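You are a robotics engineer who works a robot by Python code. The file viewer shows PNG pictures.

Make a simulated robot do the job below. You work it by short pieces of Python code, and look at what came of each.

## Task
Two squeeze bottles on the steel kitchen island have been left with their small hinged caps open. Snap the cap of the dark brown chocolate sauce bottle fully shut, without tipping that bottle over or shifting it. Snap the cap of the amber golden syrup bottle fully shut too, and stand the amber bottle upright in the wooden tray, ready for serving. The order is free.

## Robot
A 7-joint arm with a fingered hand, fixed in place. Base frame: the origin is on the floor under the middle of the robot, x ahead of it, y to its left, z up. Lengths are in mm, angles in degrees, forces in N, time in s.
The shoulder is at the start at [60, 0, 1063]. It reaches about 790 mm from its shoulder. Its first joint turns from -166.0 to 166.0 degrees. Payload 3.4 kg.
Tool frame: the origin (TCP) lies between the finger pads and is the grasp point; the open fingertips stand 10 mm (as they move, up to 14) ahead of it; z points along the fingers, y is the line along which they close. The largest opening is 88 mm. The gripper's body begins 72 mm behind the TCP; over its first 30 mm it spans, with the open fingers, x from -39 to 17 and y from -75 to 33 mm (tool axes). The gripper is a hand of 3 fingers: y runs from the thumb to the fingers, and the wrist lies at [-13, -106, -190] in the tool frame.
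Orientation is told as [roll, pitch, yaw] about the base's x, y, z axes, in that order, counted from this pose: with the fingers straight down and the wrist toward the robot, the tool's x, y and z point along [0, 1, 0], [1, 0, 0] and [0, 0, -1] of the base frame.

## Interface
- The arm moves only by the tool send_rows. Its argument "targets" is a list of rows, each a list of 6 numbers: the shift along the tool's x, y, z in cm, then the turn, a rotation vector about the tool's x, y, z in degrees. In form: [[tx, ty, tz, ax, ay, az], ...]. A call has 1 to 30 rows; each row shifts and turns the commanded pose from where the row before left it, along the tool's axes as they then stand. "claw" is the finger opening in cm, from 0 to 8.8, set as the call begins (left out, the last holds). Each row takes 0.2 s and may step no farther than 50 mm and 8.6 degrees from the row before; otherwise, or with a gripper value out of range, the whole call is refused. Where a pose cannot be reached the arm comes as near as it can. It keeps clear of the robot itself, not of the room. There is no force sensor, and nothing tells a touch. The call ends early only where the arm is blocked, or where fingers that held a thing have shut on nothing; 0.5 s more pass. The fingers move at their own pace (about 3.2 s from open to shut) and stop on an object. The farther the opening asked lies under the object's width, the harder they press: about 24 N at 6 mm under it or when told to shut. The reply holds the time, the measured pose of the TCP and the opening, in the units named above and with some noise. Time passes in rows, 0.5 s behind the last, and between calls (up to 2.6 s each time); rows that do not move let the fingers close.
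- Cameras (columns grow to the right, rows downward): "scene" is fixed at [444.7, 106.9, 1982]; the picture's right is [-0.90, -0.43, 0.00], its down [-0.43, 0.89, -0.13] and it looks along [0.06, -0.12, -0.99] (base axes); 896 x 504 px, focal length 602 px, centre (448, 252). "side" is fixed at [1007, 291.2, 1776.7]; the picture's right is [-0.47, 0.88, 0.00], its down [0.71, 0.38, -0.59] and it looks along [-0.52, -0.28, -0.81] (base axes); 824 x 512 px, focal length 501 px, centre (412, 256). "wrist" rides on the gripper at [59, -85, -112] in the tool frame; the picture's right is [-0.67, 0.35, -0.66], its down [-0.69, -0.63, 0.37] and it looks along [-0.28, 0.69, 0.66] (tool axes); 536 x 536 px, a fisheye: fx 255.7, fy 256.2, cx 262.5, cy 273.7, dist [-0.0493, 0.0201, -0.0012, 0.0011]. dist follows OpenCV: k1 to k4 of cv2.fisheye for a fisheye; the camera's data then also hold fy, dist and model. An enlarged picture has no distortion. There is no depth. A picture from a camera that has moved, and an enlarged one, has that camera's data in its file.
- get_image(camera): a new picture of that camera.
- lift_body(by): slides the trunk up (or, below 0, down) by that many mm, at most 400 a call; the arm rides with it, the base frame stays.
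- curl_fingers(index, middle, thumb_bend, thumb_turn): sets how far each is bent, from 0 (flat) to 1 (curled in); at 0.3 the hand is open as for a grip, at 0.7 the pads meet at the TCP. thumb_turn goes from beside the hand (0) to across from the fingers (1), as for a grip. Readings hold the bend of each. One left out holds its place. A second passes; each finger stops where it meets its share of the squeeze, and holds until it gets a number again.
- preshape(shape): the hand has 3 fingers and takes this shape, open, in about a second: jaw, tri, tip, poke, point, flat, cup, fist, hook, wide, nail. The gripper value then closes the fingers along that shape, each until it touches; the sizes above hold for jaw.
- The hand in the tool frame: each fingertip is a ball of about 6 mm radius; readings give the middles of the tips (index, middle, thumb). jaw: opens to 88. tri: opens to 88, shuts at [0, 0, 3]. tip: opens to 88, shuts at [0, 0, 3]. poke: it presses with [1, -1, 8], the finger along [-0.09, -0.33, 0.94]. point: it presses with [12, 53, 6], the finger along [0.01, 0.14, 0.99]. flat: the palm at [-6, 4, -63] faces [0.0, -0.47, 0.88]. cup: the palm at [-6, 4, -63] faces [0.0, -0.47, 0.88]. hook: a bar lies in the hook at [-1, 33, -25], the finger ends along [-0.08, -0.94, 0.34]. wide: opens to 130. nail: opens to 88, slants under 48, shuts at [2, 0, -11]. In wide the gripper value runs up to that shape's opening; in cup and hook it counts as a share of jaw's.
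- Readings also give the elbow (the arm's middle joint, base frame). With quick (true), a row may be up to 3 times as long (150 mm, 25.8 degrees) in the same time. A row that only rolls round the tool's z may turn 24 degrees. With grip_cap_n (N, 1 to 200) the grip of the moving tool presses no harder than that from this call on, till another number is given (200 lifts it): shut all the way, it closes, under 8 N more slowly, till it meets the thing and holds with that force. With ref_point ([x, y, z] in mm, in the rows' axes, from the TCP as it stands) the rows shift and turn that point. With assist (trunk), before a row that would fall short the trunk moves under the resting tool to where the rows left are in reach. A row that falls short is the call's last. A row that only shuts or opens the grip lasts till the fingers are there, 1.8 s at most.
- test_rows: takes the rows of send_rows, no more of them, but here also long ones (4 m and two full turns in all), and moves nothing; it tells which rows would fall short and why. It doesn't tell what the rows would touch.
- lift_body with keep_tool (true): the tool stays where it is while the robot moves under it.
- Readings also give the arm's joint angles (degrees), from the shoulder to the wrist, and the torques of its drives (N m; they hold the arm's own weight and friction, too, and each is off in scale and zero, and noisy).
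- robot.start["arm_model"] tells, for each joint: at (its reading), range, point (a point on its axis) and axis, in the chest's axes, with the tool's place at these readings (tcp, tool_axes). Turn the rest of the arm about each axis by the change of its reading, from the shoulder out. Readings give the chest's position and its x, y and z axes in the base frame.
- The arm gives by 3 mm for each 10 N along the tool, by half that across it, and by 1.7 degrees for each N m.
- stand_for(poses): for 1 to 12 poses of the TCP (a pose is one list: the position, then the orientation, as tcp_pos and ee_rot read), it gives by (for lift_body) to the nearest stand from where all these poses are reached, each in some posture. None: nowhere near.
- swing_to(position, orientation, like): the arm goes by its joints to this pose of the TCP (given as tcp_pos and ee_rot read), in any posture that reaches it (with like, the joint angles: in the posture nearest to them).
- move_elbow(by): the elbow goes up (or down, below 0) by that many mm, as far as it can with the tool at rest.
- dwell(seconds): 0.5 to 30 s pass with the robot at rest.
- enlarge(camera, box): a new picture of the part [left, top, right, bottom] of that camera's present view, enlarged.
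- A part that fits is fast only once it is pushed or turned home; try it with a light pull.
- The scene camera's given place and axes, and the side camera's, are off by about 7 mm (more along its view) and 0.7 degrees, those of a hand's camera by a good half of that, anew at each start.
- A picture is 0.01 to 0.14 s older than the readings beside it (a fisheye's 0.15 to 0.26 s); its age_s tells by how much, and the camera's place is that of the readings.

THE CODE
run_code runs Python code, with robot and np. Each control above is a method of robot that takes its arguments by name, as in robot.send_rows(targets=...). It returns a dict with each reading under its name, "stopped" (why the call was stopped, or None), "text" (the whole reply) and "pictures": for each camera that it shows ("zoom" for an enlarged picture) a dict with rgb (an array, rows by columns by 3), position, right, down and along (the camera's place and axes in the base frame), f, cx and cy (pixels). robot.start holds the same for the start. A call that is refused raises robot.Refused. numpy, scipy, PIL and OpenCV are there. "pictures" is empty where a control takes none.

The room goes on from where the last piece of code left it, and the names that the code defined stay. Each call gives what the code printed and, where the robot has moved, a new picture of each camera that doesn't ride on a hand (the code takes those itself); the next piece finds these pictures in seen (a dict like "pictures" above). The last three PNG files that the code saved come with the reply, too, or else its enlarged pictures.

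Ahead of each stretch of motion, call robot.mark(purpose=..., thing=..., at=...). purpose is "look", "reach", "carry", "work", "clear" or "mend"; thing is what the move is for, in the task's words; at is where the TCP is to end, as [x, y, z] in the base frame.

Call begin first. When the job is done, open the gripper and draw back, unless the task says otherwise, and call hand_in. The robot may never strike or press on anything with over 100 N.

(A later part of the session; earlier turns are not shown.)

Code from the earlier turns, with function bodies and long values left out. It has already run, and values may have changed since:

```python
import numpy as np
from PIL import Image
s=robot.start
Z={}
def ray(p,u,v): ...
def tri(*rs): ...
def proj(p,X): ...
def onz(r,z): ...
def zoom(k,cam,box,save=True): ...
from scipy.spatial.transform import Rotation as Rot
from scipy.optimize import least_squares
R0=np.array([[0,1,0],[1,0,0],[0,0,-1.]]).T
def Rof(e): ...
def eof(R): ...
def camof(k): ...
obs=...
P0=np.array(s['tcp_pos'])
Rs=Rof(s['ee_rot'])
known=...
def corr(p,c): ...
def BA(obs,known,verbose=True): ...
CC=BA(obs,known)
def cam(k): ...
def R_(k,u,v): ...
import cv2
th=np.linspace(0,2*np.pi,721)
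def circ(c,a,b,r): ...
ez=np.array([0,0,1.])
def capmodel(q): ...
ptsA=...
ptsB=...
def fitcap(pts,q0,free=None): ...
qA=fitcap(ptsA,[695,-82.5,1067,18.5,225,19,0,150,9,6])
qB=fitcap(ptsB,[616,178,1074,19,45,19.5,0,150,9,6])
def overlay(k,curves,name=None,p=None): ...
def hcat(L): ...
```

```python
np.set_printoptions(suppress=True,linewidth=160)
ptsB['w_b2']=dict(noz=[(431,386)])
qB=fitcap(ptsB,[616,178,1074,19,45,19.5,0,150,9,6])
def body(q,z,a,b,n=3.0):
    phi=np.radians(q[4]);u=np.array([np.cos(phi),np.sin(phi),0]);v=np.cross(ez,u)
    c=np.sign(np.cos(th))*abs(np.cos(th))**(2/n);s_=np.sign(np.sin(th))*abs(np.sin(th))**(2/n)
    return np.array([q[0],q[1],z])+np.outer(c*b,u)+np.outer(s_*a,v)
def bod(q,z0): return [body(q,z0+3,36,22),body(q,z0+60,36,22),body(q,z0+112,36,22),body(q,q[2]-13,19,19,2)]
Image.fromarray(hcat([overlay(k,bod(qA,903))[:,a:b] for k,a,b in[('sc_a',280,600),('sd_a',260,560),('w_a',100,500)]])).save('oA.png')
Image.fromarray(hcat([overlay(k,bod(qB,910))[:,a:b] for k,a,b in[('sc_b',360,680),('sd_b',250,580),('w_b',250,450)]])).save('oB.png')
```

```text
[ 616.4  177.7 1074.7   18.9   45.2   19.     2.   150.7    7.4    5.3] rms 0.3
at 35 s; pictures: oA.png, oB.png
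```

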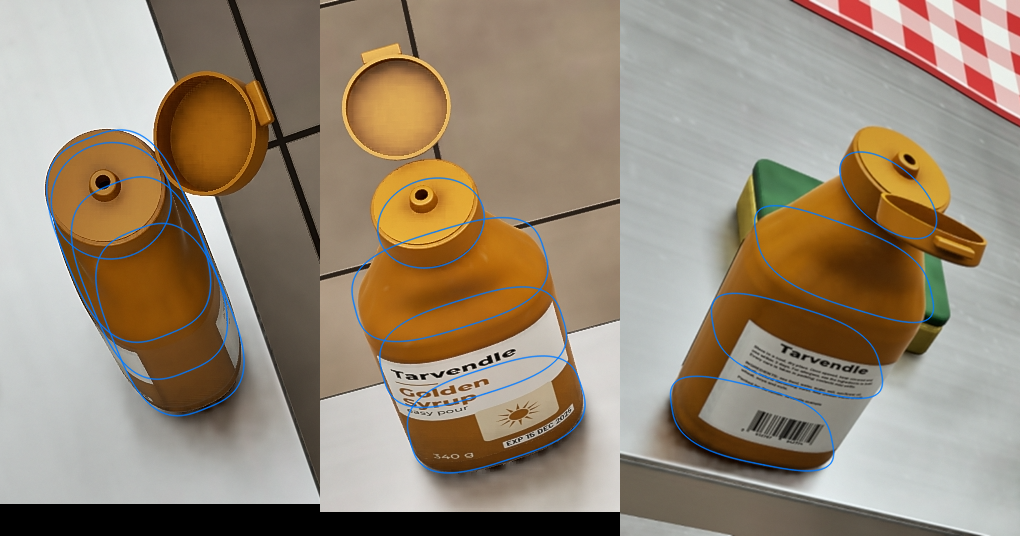

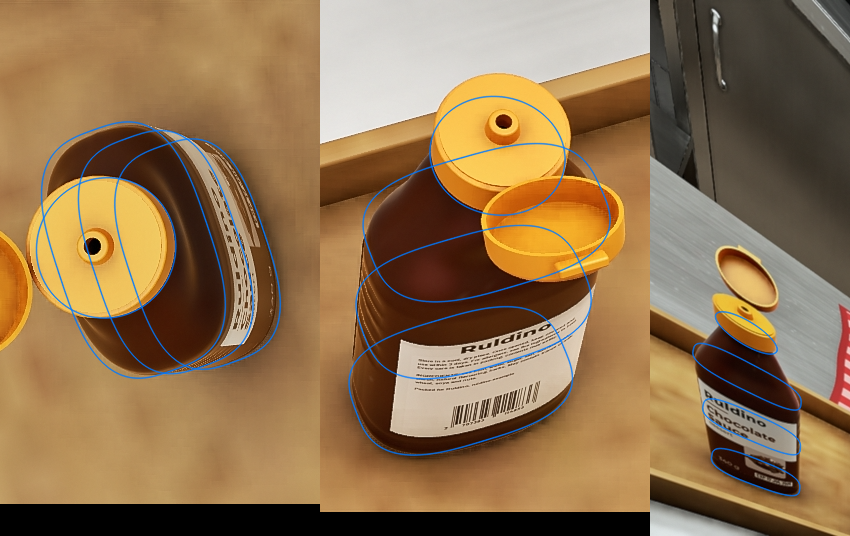

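```python
def totool(X,P=P0,R=Rs): return (R.T@(np.array(X)-P)).round(1)
for n,a,b in[('iMCP',(272,189),(367,134)),('iPIP',(203,217),(360,272)),('iDIP',(165,235),(357,343)),('itip',(146,243),(357,387)),
 ('mMCP',(288,137),(312,122)),('mPIP',(177,151),(282,268)),('mDIP',(154,184),(296,349)),('tIP',(422,338),(510,183)),('ttip',(424,350),(524,222))]:
    X,e=tri(R_('sc_h',*a),R_('sd_h',*b));print(n,totool(X),e)
for pose in [[662,224,1080,0,0,45],[662,224,1080,0,0,25],[662,224,1080,0,-10,35],[645,206,1112,0,0,30],[645,206,1112,0,-10,30],[610,171,1085,0,0,30],[701,-76,1080,0,0,0],[701,-76,1080,0,-10,0],[701,-76,1080,0,-20,30],[695,-82,1062,0,0,-20],[695,-82,1110,0,0,-20],[695,-82,1110,0,-8,-20]]:
    print(pose,robot.stand_for(poses=[pose])['text'])
am=s['arm_model'];pt=np.array(am['point']);print(np.linalg.norm(pt[3]-pt[1]),np.linalg.norm(pt[5]-pt[3]))
print(Rof([0,-20,0]))
```

```text
iMCP [  9.7  24.6 -67.9] [0.0, 0.0]
iPIP [  7.   37.9 -30.9] [0.3, 0.3]
iDIP [  7.1  45.8 -11.7] [0.2, 0.2]
itip [ 6.1 49.7  1.1] [0.3, 0.3]
mMCP [ -8.3  26.9 -68.1] [0.1, 0.1]
mPIP [ -6.8  55.1 -37.5] [0.0, 0.0]
mDIP [ -8.1  56.3 -11.2] [0.1, 0.1]
tIP [  3.7 -44.8 -15.4] [2.0, 2.0]
ttip [ -0.2 -50.5   1.4] [0.5, 0.5]
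[662, 224, 1080, 0, 0, 45] by: None
[662, 224, 1080, 0, 0, 25] by: None
[662, 224, 1080, 0, -10, 35] by: None
[645, 206, 1112, 0, 0, 30] by: None
[645, 206, 1112, 0, -10, 30] by: 0.0
[610, 171, 1085, 0, 0, 30] by: 0.0
[701, -76, 1080, 0, 0, 0] by: None
[701, -76, 1080, 0, -10, 0] by: 0.0
[701, -76, 1080, 0, -20, 30] by: None
[695, -82, 1062, 0, 0, -20] by: None
[695, -82, 1110, 0, 0, -20] by: None
[695, -82, 1110, 0, -8, -20] by: None
262.6160695768635 312.51567960663994
[[ 0.          0.93969262  0.34202014]
 [ 1.          0.          0.        ]
 [ 0.          0.34202014 -0.93969262]]
at 44 s; pictures: scene, side
```

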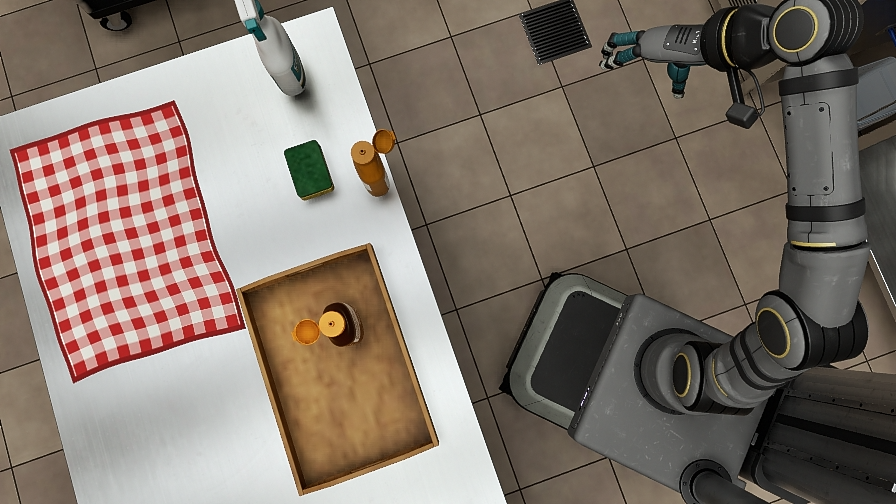

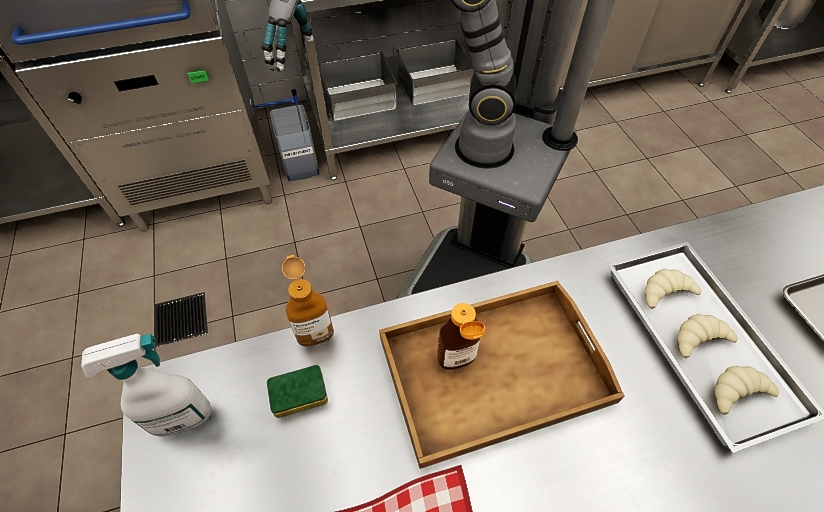

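```python
from scipy.spatial.transform import Slerp
from scipy.interpolate import CubicSpline, PchipInterpolator
def unit(a): a=np.array(a,float);return a/np.linalg.norm(a)
def az(a,el=0): a=np.radians(a);el=np.radians(el);return np.array([np.cos(a)*np.cos(el),np.sin(a)*np.cos(el),np.sin(el)])
TIP=np.array([1.5,1.0,2.4]);FD=unit([-0.09,-0.33,0.94]);WR=np.array([-13,-106,-190.])
def frame(d,p): d=unit(d);p=unit(p-d*(p@d));return np.stack([d,p,np.cross(d,p)],1)
def Rfinger(d,p): return frame(d,np.array(p,float))@frame(FD,WR-TIP).T
cmd=[np.array(s['tcp_pos'],float),Rof([0,0,0])]
def mkrows(poses,start=None):
    P,R=start or cmd;rows=[]
    for P2,R2 in poses:
        rows.append([float(x) for x in np.r_[R.T@(P2-P)/10,np.degrees(Rot.from_matrix(R.T@R2).as_rotvec())]]);P,R=P2,R2
    return rows
def capframe(q):
    u=az(q[4]);return np.array([q[0],q[1],q[2]+q[6]])+u*q[5],u,np.cross(ez,u)
def lidpt(q,a,r,n,w=0):
    H,u,v=capframe(q);a=np.radians(a)
    return H+r*(-u*np.cos(a)+ez*np.sin(a))+n*(u*np.sin(a)+ez*np.cos(a))+w*v
def tp(C,R): return (np.array(C,float)-R@TIP,R)
def slerp(Ra,Rb,t): return Ra@Rot.from_rotvec(Rot.from_matrix(Ra.T@Rb).as_rotvec()*t).as_matrix()
SH=np.array([60,0,1063.])
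RB0=Rfinger(az(-86,-40),az(200));RB1=Rfinger(-ez,az(198))
print(eof(RB0),eof(RB1))
pl=[tp([590,225,1135],RB0),tp([648,243,1095],RB0),tp(lidpt(qB,168,30,13),RB0),tp(lidpt(qB,120,30,13),RB0),tp(lidpt(qB,70,30,13),slerp(RB0,RB1,.5)),tp(lidpt(qB,20,29,13),RB1),tp(lidpt(qB,0,28,13),RB1)]
for P,R in pl: print(P.round(),np.linalg.norm(P+R@WR-SH).round(),(P+R@WR).round(),(P+R@np.array([59,-85,-112])).round())
r=robot.test_rows(targets=mkrows(pl));print(r['text'])
```

```text
[-46.32182491 -12.8908744   18.46277523] [  5.46909497 -19.26276941   6.68204015]
[ 588.  225. 1137.] 507.0 [ 420.  304. 1251.] [ 464.  312. 1152.]
[ 646.  243. 1097.] 548.0 [ 478.  322. 1211.] [ 522.  330. 1112.]
[ 651.  214. 1073.] 529.0 [ 482.  293. 1186.] [ 526.  301. 1087.]
[ 647.  210. 1099.] 530.0 [ 478.  289. 1212.] [ 522.  297. 1113.]
[ 630.  192. 1112.] 495.0 [ 465.  210. 1254.] [ 504.  259. 1166.]
[ 612.  173. 1101.] 451.0 [ 455.  123. 1243.] [ 489.  207. 1183.]
[ 609.  169. 1091.] 443.0 [ 451.  120. 1234.] [ 485.  203. 1174.]
every row is in reach
fingertips at the last pose, as now bent (base frame): [[655.0, 180.0, 1106.0], [659.0, 166.0, 1104.0], [563.0, 164.0, 1074.0]]
at 48 s; pictures: scene, side
```

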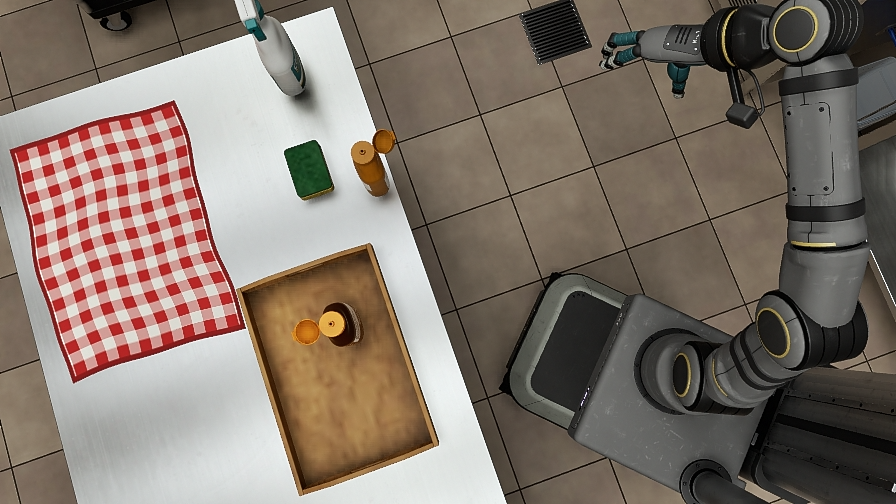

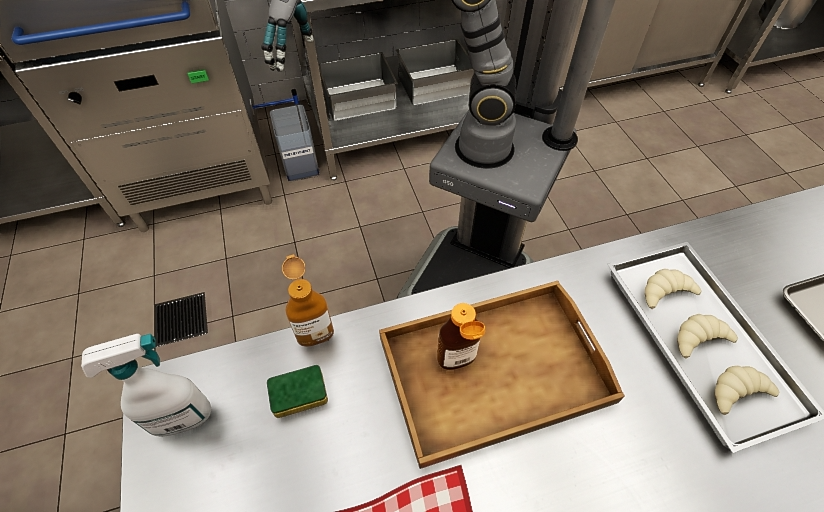

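```python
Pg=tp(lidpt(qB,168,30,13),RB0)[0]
robot.mark(purpose='reach',thing='cap of the dark brown chocolate sauce bottle',at=[float(x) for x in Pg.round()])
r=robot.preshape(shape='poke');print(r['text']);r_poke=r
zoom('sc_h2','scene',[585,0,785,135]);zoom('sd_h2','side',[235,0,345,90]);zoom('w_h2','wrist',[190,220,400,430]);
```

```text
t: 50.8
tcp_pos: [367.3, -284.0, 1255.8]
ee_rot: [0.1, -0.1, 0.0]
opening: 0.3
shape: poke
bend: [0.69, 0.9, 1.0, 0.9]
fingertips: [[1.4, 3.5, 2.6], [-7.9, -2.9, -34.6], [10.7, 0.5, -31.0]]
joint angles: [69.6, 9.6, 17.1, 62.3, 26.2, 85.2, -50.1]
joint torques: [-0.76, -6.62, 0.69, -4.93, 0.28, -0.18, 0.0]
elbow: [95.7, -70.2, 1314.1]
trunk travel left (down, up): [-536.0, 54.0]
chest position: [-0.5, -0.8, 1062.6]
chest axes: [[1.0, 0.0, 0.0006], [0.0, 1.0, -0.0001], [-0.0006, 0.0001, 1.0]]
at 54 s; pictures: scene, side, sc_h2.png, sd_h2.png, w_h2.png
```

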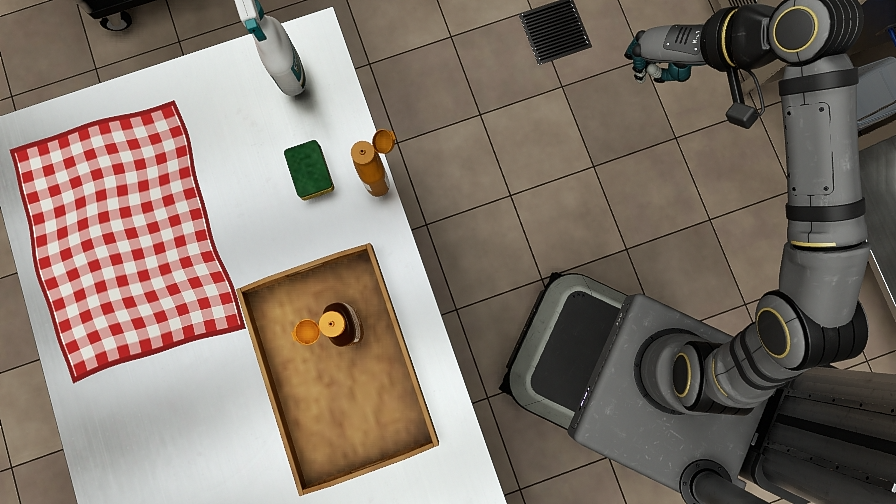

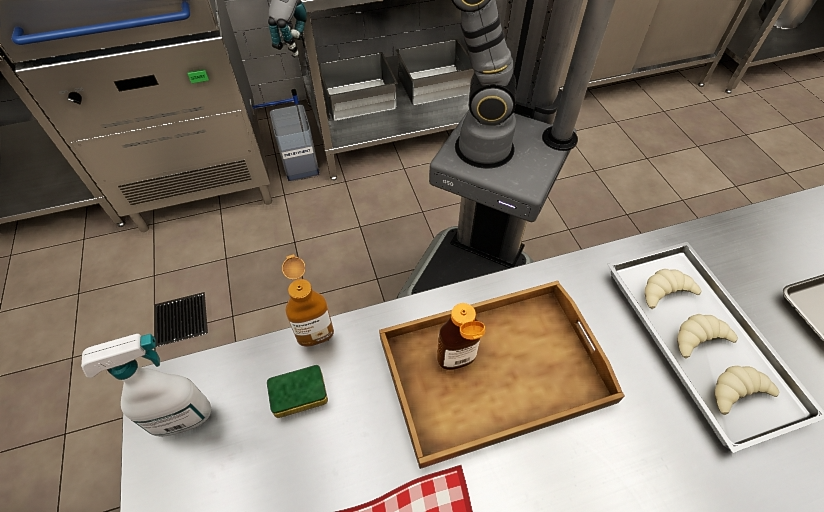

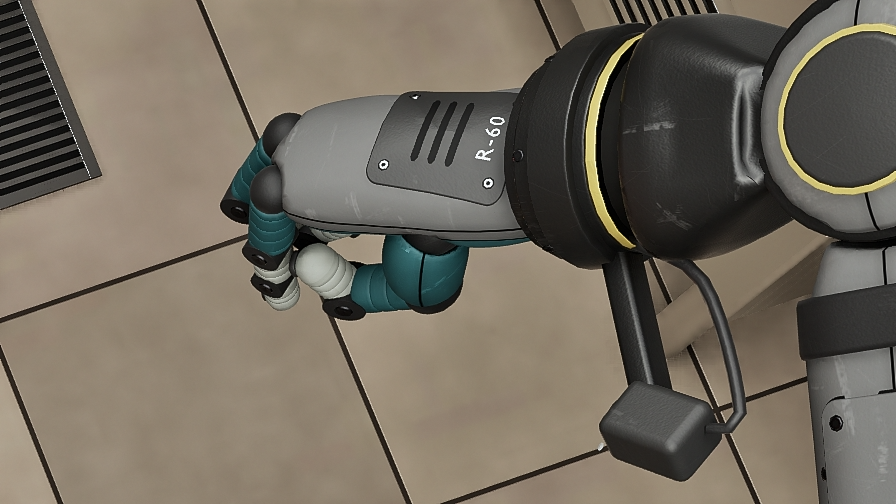

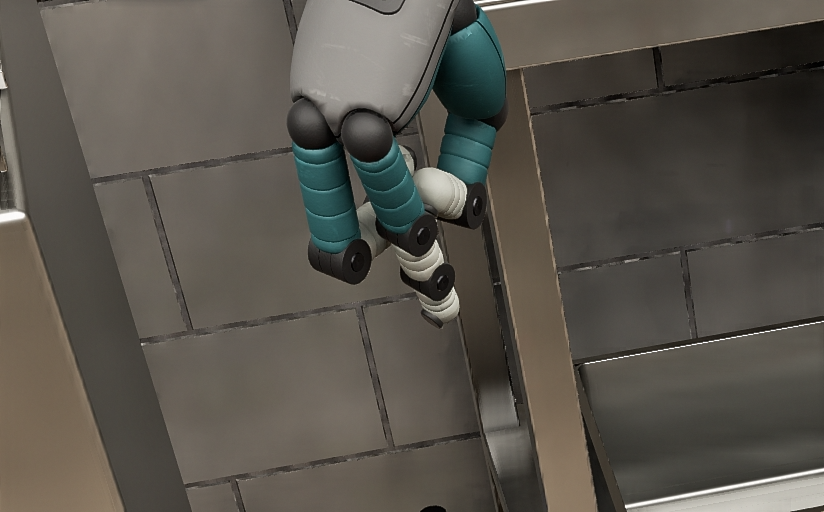

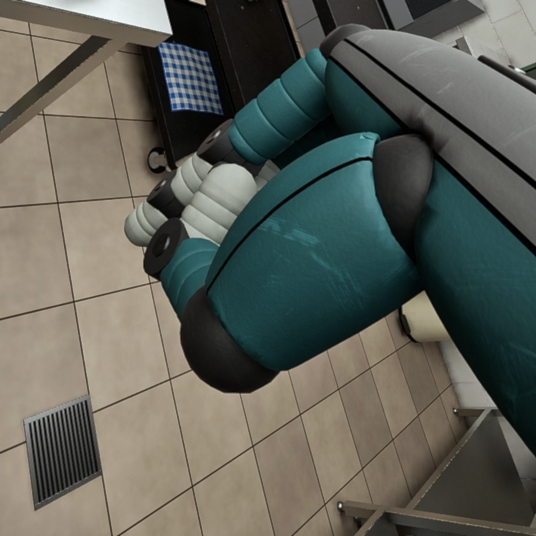

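```python
J={}
for n,a,b in[('iMCP',(272,189),(367,135)),('iPIP',(268,245),(407,232)),('iDIP',(274,277),(427,279)),('itip',(283,293),(440,305)),
 ('mMCP',(284,137),(312,122)),('mPIP',(242,199),(339,260)),('tIP',(346,300),(463,203)),('ttip',(317,265),(432,187)),('tMCP',(432,283),(474,112))]:
    X,e=tri(R_('sc_h2',*a),R_('sd_h2',*b));J[n]=totool(X);print(n,J[n],e)
print(totool(tri(R_('sc_h2',346,300),R_('sd_h2',463,203),R_('w_h2',180,255))[0]),totool(tri(R_('sc_h2',432,283),R_('sd_h2',474,112),R_('w_h2',240,335))[0]))
TIP=np.array([1.4,3.3,2.6])
caps={'dist':(TIP,J['iDIP'],6.2),'midp':(J['iDIP'],J['iPIP'],7.5),'prox':(J['iPIP'],J['iMCP'],8.5),
 't3':(J['ttip'],J['tIP'],9),'t2':(J['tIP'],J['tMCP'],9.5),'t1':(J['tMCP'],np.array([0,-25,-75.]),13),'m1':(J['mPIP'],J['mMCP'],9),'m2':(J['mPIP'],np.array([-8,0,-20.]),8)}
def sdcyl(X,c,ax,R,hh):
    d=X-c;h=d@ax;rr=np.linalg.norm(d-np.outer(h,ax),axis=1);a=rr-R;b=abs(h)-hh
    return np.minimum(np.maximum(a,b),0)+np.hypot(np.maximum(a,0),np.maximum(b,0))
def sdlid(X,q,a):
    H,u,v=capframe(q);e=lidpt(q,a,1,0)-H;n=lidpt(q,a,0,1)-H
    d1=sdcyl(X,H+19*e+2.7*n,n,19,4.3)
    L=np.abs((X-(H+39.5*e+2*n))@np.stack([e,v,n],1))-[2.7,7,1.6]
    return np.minimum(d1,np.linalg.norm(np.maximum(L,0),axis=1)+np.minimum(L.max(1),0))
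def clear(P,R,q,a):
    o={}
    for k,(p1,p2,rad) in caps.items():
        X=P+np.linspace(p1,p2,25)@R.T
        o[k]=(round(float(sdlid(X,q,a).min()-rad),1),round(float(sdcyl(X,np.array([q[0],q[1],q[2]-15]),ez,20,15).min()-rad),1))
    return o
for a in[175,168,160,150,140,130,120,105,90,70,50]:
    P,R=tp(lidpt(qB,a,30,13),RB0);print(a,clear(P,R,qB,min(a,150)))
```

```text
iMCP [  9.5  24.6 -67.5] [0.0, 0.0]
iPIP [  7.5  14.9 -32. ] [0.5, 0.5]
iDIP [  4.9   6.8 -11.1] [0.1, 0.1]
itip [1.9 0.4 2.1] [0.1, 0.1]
mMCP [ -7.2  28.1 -69. ] [0.1, 0.1]
mPIP [ -8.3  28.6 -25.4] [0.5, 0.5]
tIP [  7.7 -15.6 -24.8] [1.7, 1.7]
ttip [  8.8  -0.9 -38. ] [1.1, 1.1]
tMCP [  0.9 -35.9 -42.6] [1.2, 1.2]
[  5.6 -16.7 -23.7] [  0.4 -35.7 -43.8]
175 {'dist': (8.3, 23.8), 'midp': (5.8, 30.6), 'prox': (12.3, 46.2), 't3': (4.2, 23.1), 't2': (3.7, 22.4), 't1': (18.6, 24.4), 'm1': (6.8, 48.8), 'm2': (-10.3, 23.5)}
168 {'dist': (5.5, 24.9), 'midp': (3.7, 31.8), 'prox': (12.3, 48.2), 't3': (3.6, 24.3), 't2': (3.1, 23.7), 't1': (18.8, 26.4), 'm1': (8.9, 51.3), 'm2': (-8.6, 26.1)}
160 {'dist': (2.1, 25.4), 'midp': (0.8, 32.9), 'prox': (12.6, 50.3), 't3': (3.9, 25.8), 't2': (3.4, 25.3), 't1': (19.8, 28.9), 'm1': (11.6, 54.0), 'm2': (-6.4, 29.0)}
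150 {'dist': (-2.3, 25.8), 'midp': (-2.2, 34.2), 'prox': (13.7, 52.4), 't3': (4.5, 27.7), 't2': (4.0, 27.2), 't1': (21.9, 32.1), 'm1': (14.5, 56.9), 'm2': (-1.6, 32.4)}
140 {'dist': (-1.0, 26.2), 'midp': (-0.8, 35.3), 'prox': (15.1, 54.2), 't3': (5.1, 29.6), 't2': (4.6, 29.1), 't1': (22.9, 35.3), 'm1': (16.5, 59.3), 'm2': (-1.4, 35.5)}
130 {'dist': (-0.2, 26.6), 'midp': (0.7, 36.2), 'prox': (16.9, 55.5), 't3': (5.9, 31.4), 't2': (5.4, 30.9), 't1': (24.0, 38.5), 'm1': (18.4, 61.1), 'm2': (-1.4, 38.4)}
120 {'dist': (-0.2, 26.9), 'midp': (2.1, 36.8), 'prox': (19.0, 56.4), 't3': (6.8, 33.2), 't2': (6.3, 32.7), 't1': (25.1, 41.6), 'm1': (20.6, 62.5), 'm2': (-0.8, 40.9)}
105 {'dist': (-0.2, 27.5), 'midp': (4.1, 37.2), 'prox': (22.3, 56.8), 't3': (8.3, 35.4), 't2': (7.8, 34.9), 't1': (26.9, 45.5), 'm1': (24.5, 63.5), 'm2': (1.3, 44.1)}
90 {'dist': (-0.2, 28.0), 'midp': (5.9, 37.0), 'prox': (24.4, 56.2), 't3': (9.6, 37.0), 't2': (9.1, 36.5), 't1': (28.8, 48.6), 'm1': (28.2, 63.3), 'm2': (4.3, 46.3)}
70 {'dist': (-0.2, 28.4), 'midp': (7.9, 35.8), 'prox': (26.3, 53.6), 't3': (11.0, 37.5), 't2': (10.5, 37.0), 't1': (31.8, 50.9), 'm1': (31.6, 61.2), 'm2': (9.2, 47.7)}
50 {'dist': (-0.2, 27.1), 'midp': (8.9, 33.3), 'prox': (27.2, 49.0), 't3': (12.2, 35.6), 't2': (11.7, 35.1), 't1': (34.4, 50.8), 'm1': (34.7, 56.9), 'm2': (13.4, 46.4)}
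at 54 s; pictures: none, as the robot has not moved
```

```python
r=robot.get_image(camera='wrist');print(r['text'])
zoom('sd_h3','side',[258,5,322,60]);zoom('sc_h3','scene',[615,25,705,90]);
```

```text
taken
at 59 s; pictures: sd_h3.png, sc_h3.png
```

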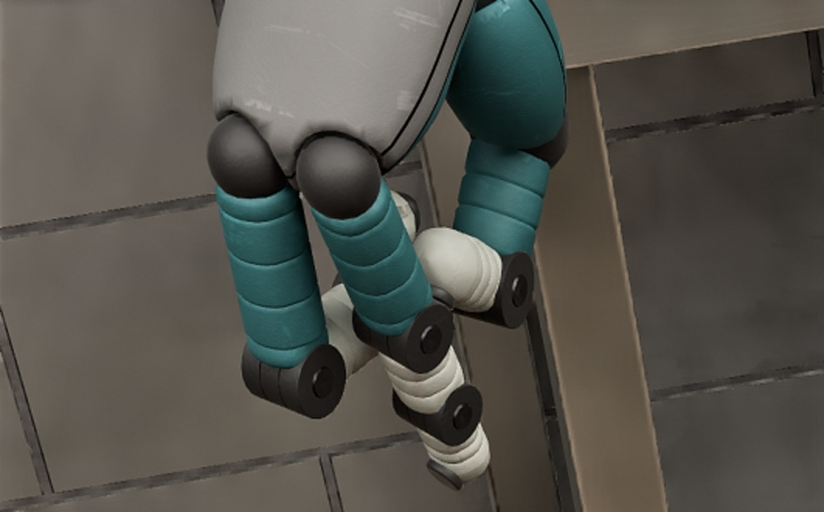

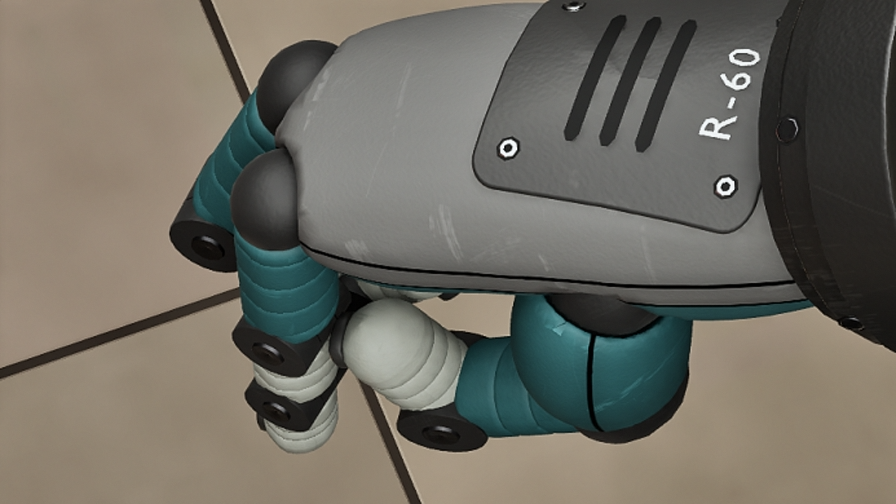

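```python
for n,a,b in[('mtip',(418,268),(392,213)),('itip',(300,419),(459,452)),('ttip',(385,343),(450,265))]:
    X,e=tri(R_('sc_h3',*a),R_('sd_h3',*b));J[n]=totool(X);print(n,J[n],e)
Lp=np.linalg.norm(J['mtip']-J['mPIP']);dd=unit(J['mtip']-J['mPIP']);al=(26.3**2-15**2+Lp**2)/2/Lp;pp=unit(np.cross(dd,[1,0,0]));pp*=np.sign(pp[2])
J['mDIP']=J['mPIP']+dd*al+pp*np.sqrt(26.3**2-al**2);print(J['mDIP'])
TIP=np.array([1.5,0.8,2.4])
caps['dist']=(TIP,J['iDIP'],6.0);caps['m2']=(J['mPIP'],J['mDIP'],8);caps['t3']=(J['ttip'],np.array([6,-16.5,-23.7]),9);caps['t2']=(np.array([6,-16.5,-23.7]),J['tMCP'],9.5)
def lidangle(P,R,q,a0):
    X=[(P+np.linspace(p1,p2,25)@R.T,rad) for k,(p1,p2,rad) in caps.items() if k in('dist','midp')]
    a=a0
    while a>-1 and min(sdlid(x,q,a).min()-rad for x,rad in X)<0: a-=0.5
    return a
out=[]
for azd in[-60,-75,-90]:
  for el in[-25,-35,-45]:
    for pa,pe in[(200,0),(170,0),(170,20),(160,-20)]:
      R=Rfinger(az(azd,el),az(pa,pe))
      for r0,w in[(31,0),(31,4)]:
        m=99;a_=150.5;lead=0;dm=0
        for a in[170,160,150,140,120,90]:
            P,_=tp(lidpt(qB,a,r0,13,w),R);a_=lidangle(P,R,qB,min(a_,a+3));c=clear(P,R,qB,a_)
            m=min(m,*[v[0] for k,v in c.items() if k not in('dist','midp')]);dm=max(dm,np.linalg.norm(P+R@WR-SH))
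            if a==150: lead=150-a_
        out.append((azd,el,pa,pe,w,m,lead,round(dm),eof(R).round()))
for o in out:
    if o[7]<556: print(o)
```

```text
mtip [ -3.5  -1.6 -43.9] [0.1, 0.1]
itip [ 2.2 -0.   2.2] [0.1, 0.1]
ttip [  6.1  -3.  -35.7] [0.5, 0.5]
[ -5.02312715   2.85467097 -29.65794993]
(-60, -25, 200, 0, 0, -2.0, 3.5, 461, array([-64., -22.,  42.]))
(-60, -25, 200, 0, 4, 2.0, 1.5, 460, array([-64., -22.,  42.]))
(-60, -25, 170, 0, 0, -0.4, 3.5, 467, array([-67., -35.,  37.]))
(-60, -25, 170, 0, 4, 3.6, 2.0, 466, array([-67., -35.,  37.]))
(-60, -25, 170, 20, 0, -3.2, 3.5, 464, array([-63., -14.,  45.]))
(-60, -25, 170, 20, 4, 0.8, 1.5, 463, array([-63., -14.,  45.]))
(-60, -25, 160, -20, 0, 0.6, 4.0, 511, array([-68., -59.,  26.]))
(-60, -25, 160, -20, 4, 4.5, 2.5, 510, array([-68., -59.,  26.]))
(-60, -35, 200, 0, 0, -2.0, 7.0, 464, array([-54., -25.,  37.]))
(-60, -35, 200, 0, 4, 2.0, 4.0, 463, array([-54., -25.,  37.]))
(-60, -35, 170, 0, 0, 0.6, 7.0, 475, array([-54., -41.,  26.]))
(-60, -35, 170, 0, 4, 4.2, 4.0, 475, array([-54., -41.,  26.]))
(-60, -35, 170, 20, 0, -2.1, 7.0, 464, array([-54., -24.,  37.]))
(-60, -35, 170, 20, 4, 1.9, 4.0, 463, array([-54., -24.,  37.]))
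(-60, -35, 160, -20, 0, 1.3, 8.0, 518, array([-47., -59.,   7.]))
(-60, -35, 160, -20, 4, 4.5, 4.5, 518, array([-47., -59.,   7.]))
(-60, -45, 200, 0, 0, -3.5, 10.0, 468, array([-43., -26.,  31.]))
(-60, -45, 200, 0, 4, -0.2, 7.0, 467, array([-43., -26.,  31.]))
(-60, -45, 170, 0, 0, -2.0, 10.5, 484, array([-40., -43.,  13.]))
(-60, -45, 170, 0, 4, 1.2, 7.5, 484, array([-40., -43.,  13.]))
(-60, -45, 170, 20, 0, -3.2, 10.0, 469, array([-43., -32.,  26.]))
(-60, -45, 170, 20, 4, 0.3, 7.0, 468, array([-43., -32.,  26.]))
(-60, -45, 160, -20, 0, -1.6, 11.0, 524, array([-30., -56.,  -9.]))
(-60, -45, 160, -20, 4, 1.5, 8.5, 524, array([-30., -56.,  -9.]))
(-75, -25, 200, 0, 0, 1.3, 0.5, 504, array([-63., -16.,  29.]))
(-75, -25, 200, 0, 4, 5.2, 0.5, 503, array([-63., -16.,  29.]))
(-75, -25, 170, 0, 0, 2.6, 0.5, 508, array([-66., -28.,  25.]))
(-75, -25, 170, 0, 4, 6.4, 0.5, 508, array([-66., -28.,  25.]))
(-75, -25, 170, 20, 0, 0.2, 0.5, 506, array([-61., -10.,  32.]))
(-75, -25, 170, 20, 4, 4.2, 0.5, 506, array([-61., -10.,  32.]))
(-75, -25, 160, -20, 0, 2.9, 0.5, 541, array([-68., -49.,  16.]))
(-75, -25, 160, -20, 4, 6.6, 0.5, 541, array([-68., -49.,  16.]))
(-75, -35, 200, 0, 0, 0.3, 2.5, 503, array([-53., -18.,  27.]))
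(-75, -35, 200, 0, 4, 4.3, 2.0, 502, array([-53., -18.,  27.]))
(-75, -35, 170, 0, 0, 3.2, 2.5, 512, array([-55., -32.,  17.]))
(-75, -35, 170, 0, 4, 6.4, 2.0, 511, array([-55., -32.,  17.]))
(-75, -35, 170, 20, 0, 0.2, 2.5, 503, array([-53., -17.,  27.]))
(-75, -35, 170, 20, 4, 4.2, 2.0, 503, array([-53., -17.,  27.]))
(-75, -35, 160, -20, 0, 3.0, 3.0, 547, array([-52., -50.,   3.]))
(-75, -35, 160, -20, 4, 5.7, 2.5, 547, array([-52., -50.,   3.]))
(-75, -45, 200, 0, 0, -1.1, 6.0, 502, array([-42., -19.,  24.]))
(-75, -45, 200, 0, 4, 2.1, 4.0, 501, array([-42., -19.,  24.]))
(-75, -45, 170, 0, 0, -0.8, 6.0, 515, array([-43., -34.,   8.]))
(-75, -45, 170, 0, 4, 2.2, 4.5, 515, array([-43., -34.,   8.]))
(-75, -45, 170, 20, 0, -0.8, 6.0, 503, array([-43., -23.,  20.]))
(-75, -45, 170, 20, 4, 2.4, 4.0, 502, array([-43., -23.,  20.]))
(-75, -45, 160, -20, 0, 0.2, 6.5, 551, array([-37., -48., -10.]))
(-75, -45, 160, -20, 4, 3.1, 5.0, 551, array([-37., -48., -10.]))
(-90, -25, 200, 0, 0, 4.2, 0.5, 553, array([-61., -10.,  17.]))
(-90, -25, 200, 0, 4, 7.9, 0.5, 553, array([-61., -10.,  17.]))
(-90, -25, 170, 20, 0, 3.1, 0.5, 555, array([-60.,  -5.,  19.]))
(-90, -25, 170, 20, 4, 6.9, 0.5, 554, array([-60.,  -5.,  19.]))
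(-90, -35, 200, 0, 0, 2.5, 1.0, 548, array([-51., -11.,  16.]))
(-90, -35, 200, 0, 4, 5.9, 1.0, 547, array([-51., -11.,  16.]))
(-90, -35, 170, 0, 0, 3.1, 1.0, 555, array([-54., -25.,   7.]))
(-90, -35, 170, 0, 4, 5.9, 1.0, 554, array([-54., -25.,   7.]))
(-90, -35, 170, 20, 0, 2.5, 1.0, 548, array([-51., -11.,  16.]))
(-90, -35, 170, 20, 4, 5.9, 1.0, 547, array([-51., -11.,  16.]))
(-90, -45, 200, 0, 0, -1.1, 3.0, 540, array([-41., -11.,  16.]))
(-90, -45, 200, 0, 4, 1.9, 2.5, 539, array([-41., -11.,  16.]))
(-90, -45, 170, 0, 0, -0.6, 3.5, 551, array([-43., -26.,   1.]))
(-90, -45, 170, 0, 4, 2.0, 3.0, 551, array([-43., -26.,   1.]))
(-90, -45, 170, 20, 0, -0.8, 3.0, 541, array([-42., -16.,  12.]))
(-90, -45, 170, 20, 4, 2.0, 3.0, 540, array([-42., -16.,  12.]))
at 59 s; pictures: none, as the robot has not moved
```

```python
def ss(t): t=np.clip(t,0,1);return t*t*(3-2*t)
def prof(n,a=.25,b=.3):
    t=(np.arange(n)+.5)/n;v=np.minimum(1,np.minimum(t/a if a else 1,(1-t)/b if b else 1))*np.ones(n);return np.cumsum(v)/v.sum()
def path(pts,Rs_,n,ref=None,a=.25,b=.3):
    # pts: places of the point ref (tool frame); Rs_: list of (share of way,R)
    ref=TIP if ref is None else np.array(ref,float)
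    pts=np.array([cmd[0]+cmd[1]@ref]+[np.array(p,float) for p in pts]);L=np.r_[0,np.cumsum(np.linalg.norm(np.diff(pts,axis=0),axis=1))];L/=L[-1]
    f=PchipInterpolator(L,pts);sl=Slerp([0]+[x[0] for x in Rs_],Rot.from_matrix([cmd[1]]+[x[1] for x in Rs_]));out=[]
    for t in prof(n,a,b):
        t=min(t,1);R=sl(min(t,Rs_[-1][0])).as_matrix();out.append((f(t)-R@ref,R))
    return out
def stats(pl,start=None):
    rw=np.array(mkrows(pl,start));return len(rw),(np.linalg.norm(rw[:,:3],axis=1).max()*10).round(1),np.linalg.norm(rw[:,3:],axis=1).max().round(1)
LOG=[]
def go(pl,**kw):
    r=robot.send_rows(targets=mkrows(pl),**kw);cmd[:]=[pl[-1][0].copy(),pl[-1][1].copy()];LOG.append(r)
    print(r['text']);print('stopped',r['stopped'],'| meas-cmd',(np.array(r['tcp_pos'])-cmd[0]).round(1),np.degrees(Rot.from_matrix(Rof(r['ee_rot'])@cmd[1].T).as_rotvec()).round(1))
    return r
def tipof(r,i=0): return np.array(r['tcp_pos'])+Rof(r['ee_rot'])@np.array(r['fingertips'][i])
RB0=Rfinger(az(-81,-32),az(188));RB1=Rof([0,-15,10])
print(eof(RB0))
C0=lidpt(qB,170,31,13,4);dB=az(-81,-32)
pl=path([[500,0,1215],[600,205,1140],C0-dB*30+[-1,0,2]],[(0.9,RB0)],24)
print(stats(pl))
for P,R in pl[-12:]:
    c=clear(P,R,qB,150.5);print(P.round(),min(min(v) for v in c.values()),np.linalg.norm(P+R@WR-SH).round(),(P+R@np.array([59,-85,-112])).round())
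def sweepB(a):
    t=ss((105-a)/95);return tp(lidpt(qB,a,31-2*t,13,4*(1-t)),slerp(RB0,RB1,t))
for a in[170,150,130,110,90,70,50,30,10,0]:
    c=clear(*sweepB(a),qB,min(a,150.5));print(a,c['dist'],c['midp'],min(min(v) for k,v in c.items() if k not in('dist','midp')))
print(robot.test_rows(targets=mkrows(pl+[sweepB(a) for a in[170,130,90,60,30,0]]))['text'])
```

```text
[-56.45229884 -19.83811902  19.84297099]
(24, np.float64(38.4), np.float64(3.8))
[ 519.   45. 1207.] 186.7 422.0 [ 403.  139. 1242.]
[ 533.   80. 1198.] 156.0 430.0 [ 415.  174. 1223.]
[ 547.  114. 1187.] 126.4 442.0 [ 428.  208. 1204.]
[ 562.  146. 1175.] 100.7 456.0 [ 442.  240. 1182.]
[ 577.  175. 1161.] 80.2 471.0 [ 456.  268. 1160.]
[ 592.  198. 1148.] 63.2 486.0 [ 471.  289. 1138.]
[ 606.  214. 1134.] 42.0 499.0 [ 484.  304. 1117.]
[ 619.  226. 1119.] 23.4 512.0 [ 497.  316. 1103.]
[ 629.  234. 1107.] 12.3 521.0 [ 507.  324. 1090.]
[ 637.  239. 1097.] 11.5 528.0 [ 515.  329. 1080.]
[ 642.  242. 1091.] 12.5 532.0 [ 520.  332. 1074.]
[ 643.  243. 1089.] 13.4 534.0 [ 521.  333. 1072.]
170 (8.8, 26.0) (7.5, 35.2) 7.5
150 (-0.4, 27.1) (2.2, 37.6) 6.7
130 (0.0, 27.9) (4.5, 38.9) 7.4
110 (-0.0, 28.6) (6.6, 39.2) 8.4
90 (0.0, 29.0) (8.2, 38.8) 9.6
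70 (0.0, 29.0) (9.4, 38.6) 11.1
50 (0.0, 27.1) (11.3, 38.3) 13.0
30 (0.0, 21.8) (13.1, 34.5) 15.4
10 (-0.0, 13.8) (13.5, 26.9) 18.7
0 (-0.0, 9.0) (13.1, 22.1) 20.1
every row is in reach
fingertips at the last pose, as now bent (base frame): [[610.0, 171.0, 1089.0], [598.0, 158.0, 1129.0], [597.0, 171.0, 1124.0]]
at 63 s; pictures: scene, side
```

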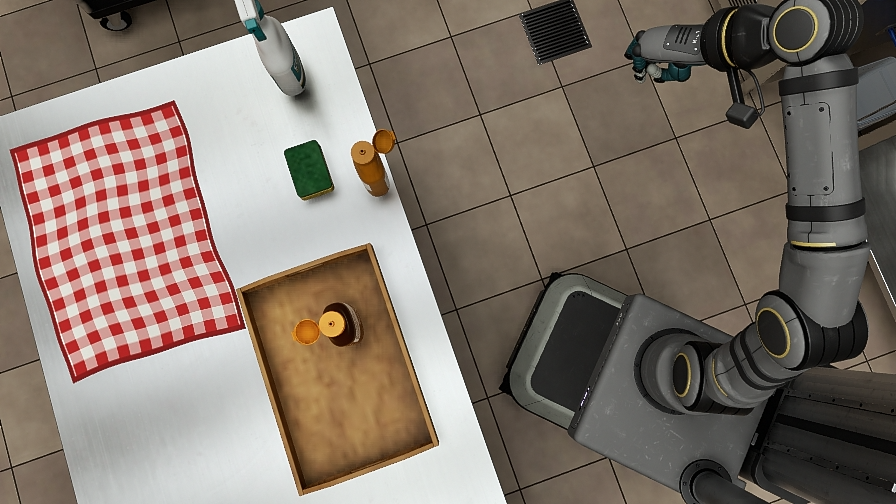

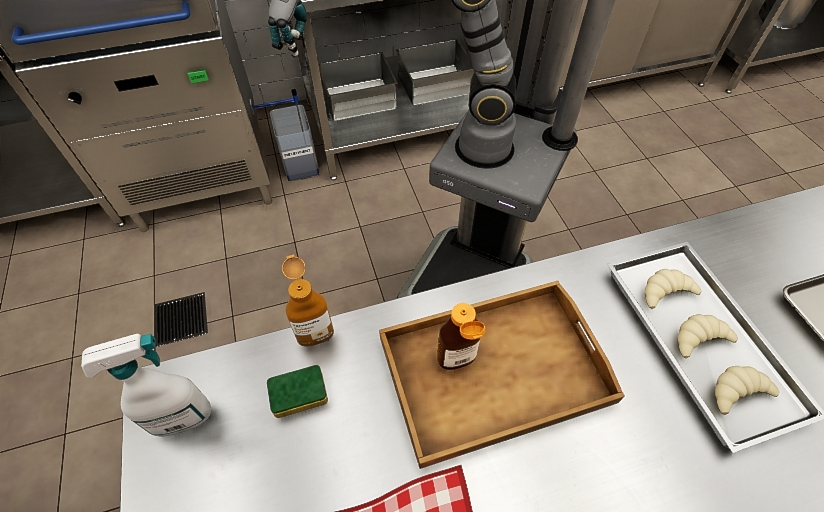

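```python
pl=path([[497,0,1218],[592,215,1145],C0-dB*38+[-1,0,3]],[(0.9,RB0)],24)
print(stats(pl),min(min(min(v) for v in clear(P,R,qB,150.5).values()) for P,R in pl))
robot.mark(purpose='reach',thing='cap of the dark brown chocolate sauce bottle',at=[float(x) for x in tp(C0,RB0)[0].round()])
r=go(pl)
def boxat(camn,X,hw,hh):
    u,v=proj(corr(s['pictures'][camn],CC[0 if camn=='scene' else 1]),X);return [int(u-hw),int(v-hh),int(u+hw),int(v+hh)]
def sph(p,C,rad=6):
    d=unit(C-p['position']);a=unit(np.cross(d,p['right']));return circ(C,a,np.cross(d,a),rad)
def fishproj(p,X):
    d=np.array(X,float)-p['position'];c=np.array([d@p['right'],d@p['down'],d@p['along']]);rr=np.hypot(c[0],c[1]);t=np.arctan2(rr,c[2]);k=p['dist']
    td=t*(1+k[0]*t**2+k[1]*t**4+k[2]*t**6+k[3]*t**8);return np.array([p['cx']+p['f']*td*c[0]/rr,p['cy']+p['fy']*td*c[1]/rr])
def look(tag,q,a,r,X=None,ov=True,hw=70):
    X=np.array([q[0],q[1],q[2]+8])+az(q[4])*18 if X is None else np.array(X,float)
    zoom('sc_'+tag,'scene',boxat('scene',X,75,42),False);zoom('sd_'+tag,'side',boxat('side',X,56,35),False)
    w=robot.get_image(camera='wrist')['pictures']['wrist'];Z['wf_'+tag]=w;u,v=fishproj(corr(w,CC[2]),X)
    zoom('w_'+tag,'wrist',[int(max(0,u-hw)),int(max(0,v-hw)),int(min(536,u+hw)),int(min(536,v+hw))],False)
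    q2=q.copy();q2[7]=a
    for k in['sc_','sd_','w_']:
        p=cam(k+tag);overlay(k+tag,(list(capmodel(q2).values())+[sph(p,tipof(r))]) if ov else [],k+'v.png')
look('b3',qB,150.5,r,X=[635,210,1085])
```

```text
(24, np.float64(39.5), np.float64(3.8)) 20.3
t: 69.2
tcp_pos: [642.7, 252.5, 1093.8]
ee_rot: [-56.5, -19.8, 19.9]
opening: 0.3
shape: poke
bend: [0.71, 0.93, 1.0, 1.0]
fingertips: [[1.3, -0.1, 2.5], [-8.0, -2.4, -39.7], [4.7, -3.5, -33.7]]
joint angles: [108.8, -76.3, 91.4, 54.8, 13.9, 43.0, 12.7]
joint torques: [-0.36, 13.04, -4.83, -1.29, -0.39, -0.17, 0.02]
elbow: [172.5, 229.9, 1126.1]
joints allow a turn about the tool's z of: [30.0, -50.0]
trunk travel left (down, up): [-536.0, 54.0]
chest position: [-1.0, 1.6, 1061.9]
chest axes: [[1.0, 0.0, 0.0002], [0.0, 1.0, -0.0013], [-0.0002, 0.0013, 1.0]]
stopped None | meas-cmd [ 0.6  2.8 -0.7] [-0.1  0.   0. ]
at 73 s; pictures: scene, side, sc_v.png, sd_v.png, w_v.png
```

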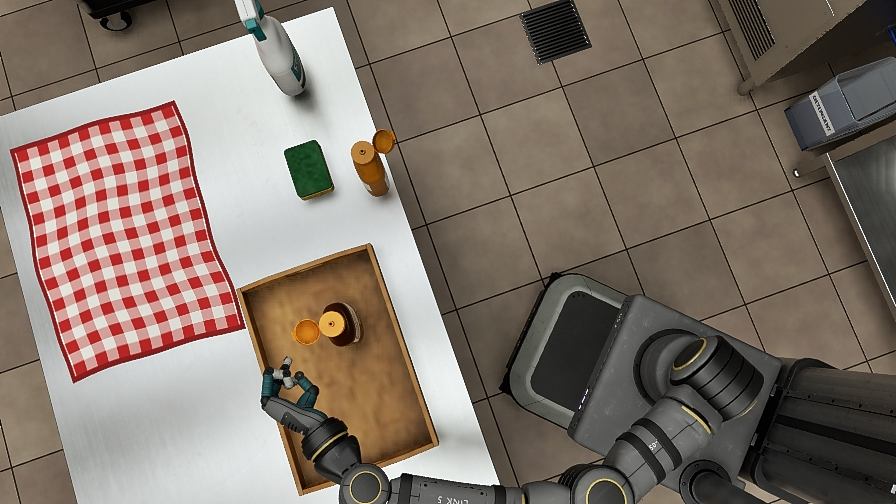

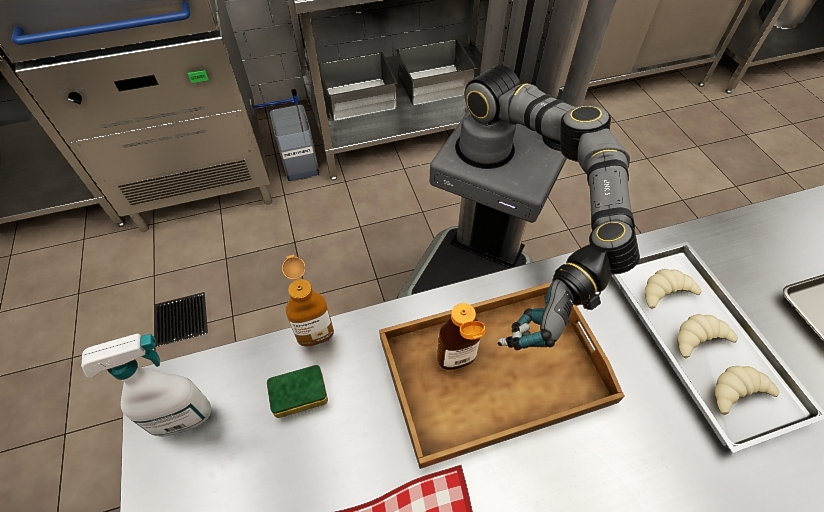

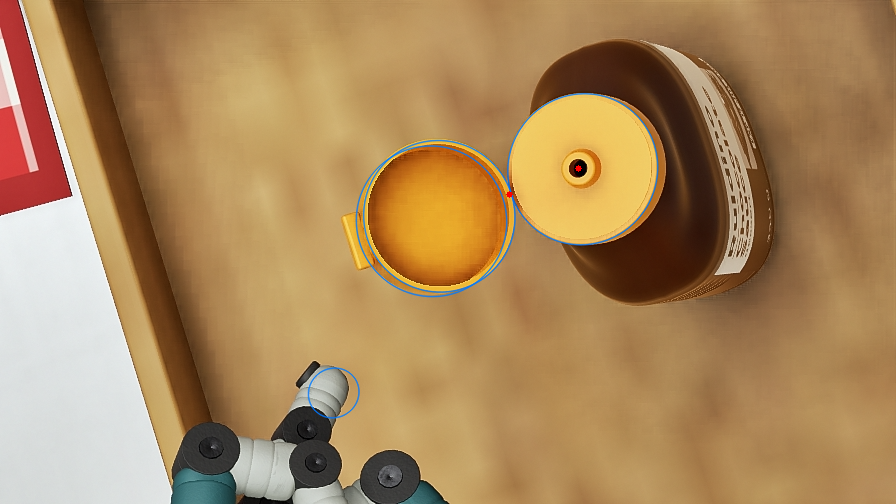

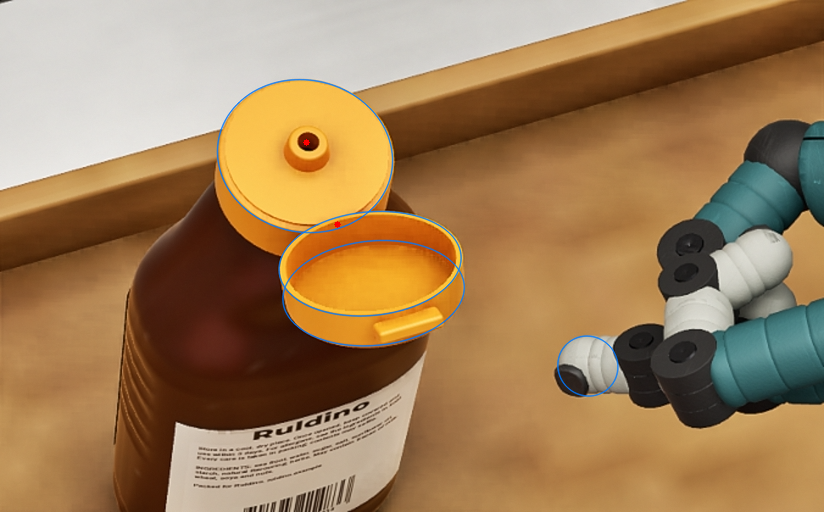

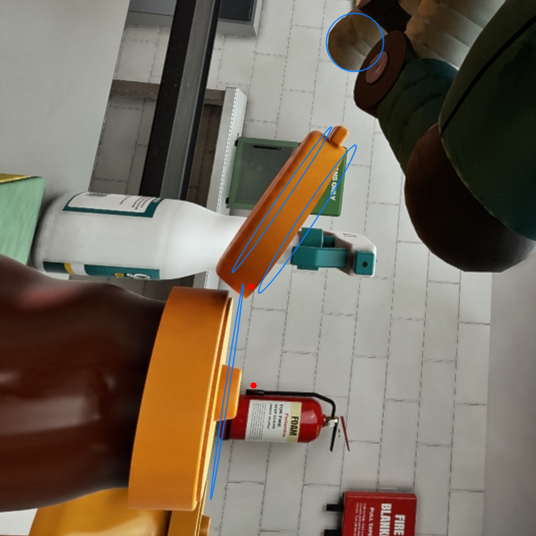

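```python
X,e=tri(R_('sc_b3',324,388),R_('sd_b3',585,365));print(X,e,tipof(r).round(1),X-tipof(r))
obs['tip3']=[('sc_b3',324,388),('sd_b3',585,365),('w_b3',355,42)];known['tip3']=tipof(r)
obs['nB'].append(('w_b3',239,393))
CC=BA(obs,known)
qA=fitcap(ptsA,qA);qB=fitcap(ptsB,qB)
overlay('w_b3',list(capmodel(qB).values())+[sph(cam('w_b3'),tipof(r))],'w_v.png');
Image.open('w_v.png').resize((1072,1072),Image.LANCZOS).save('w_v.png')
X,e=tri(R_('sc_b3',324,388),R_('sd_b3',585,365));print(X-tipof(r))
```

```text
[ 645.6  251.1 1094.7] [0.1, 0.1] [ 643.9  251.5 1091.4] [ 1.73832623 -0.36650138  3.2521043 ]
cost 26.589237382073343 95
[[-5.32  1.75 -4.    0.09 -0.2   0.14]
 [ 2.16  1.76 11.03 -0.24  0.01  0.26]
 [ 2.17 -3.35  6.41  0.37 -0.26 -0.14]]
nA [ 694.5  -82.8 1071.2] [0.9 1.  1. ] 
nB [ 615.1  177.6 1078. ] [0.9 1.  0.7] 
t1 [649.3  36.4 935.6] [1.1 1.1 1. ] 
t2 [812.7 200.  935.2] [1.2 1.4 1.1] 
t3 [390.5 296.3 935.5] [1.4 1.2 1.1] 
t4 [553.2 459.6 935.5] [1.5 1.6 1.1] 
cl [780.7 263.5 902.3] [1.3 1.5 1.8] 
f1 [ 461.5 -812.8    0. ] [3.2 3.  1.4] 
f3 [  461.7 -1237.      0. ] [3.7 4.1 1.5] 
d1 [ 568.1 -846.7    4.2] [3.2 3.7 4.5] 
d2 [ 426.7 -988.5    2.4] [3.4 4.4 5. ] 
idx [ 416.7 -278.3 1253. ] [0.8 0.8 0.9] [ 416.9 -278.3 1253.2]
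thb [ 316.8 -284.  1254.1] [0.8 0.8 0.9] [ 317.5 -283.6 1254.2]
mid [ 417.3 -292.9 1252.4] [0.9 0.8 0.9] [ 417.3 -292.6 1252.7]
tip3 [ 644.   251.3 1091.6] [0.9 0.8 0.8] [ 643.9  251.5 1091.4]
[ 694.6  -82.7 1065.8   18.9  228.1   19.1    1.7  150.2    8.1    5.4] rms 0.27
[ 615.3  177.4 1072.7   18.9   45.5   19.     1.9  150.9    7.4    5.1] rms 0.34
[ 0.53832623 -0.46650138  1.0521043 ]
at 73 s; pictures: w_v.png
```

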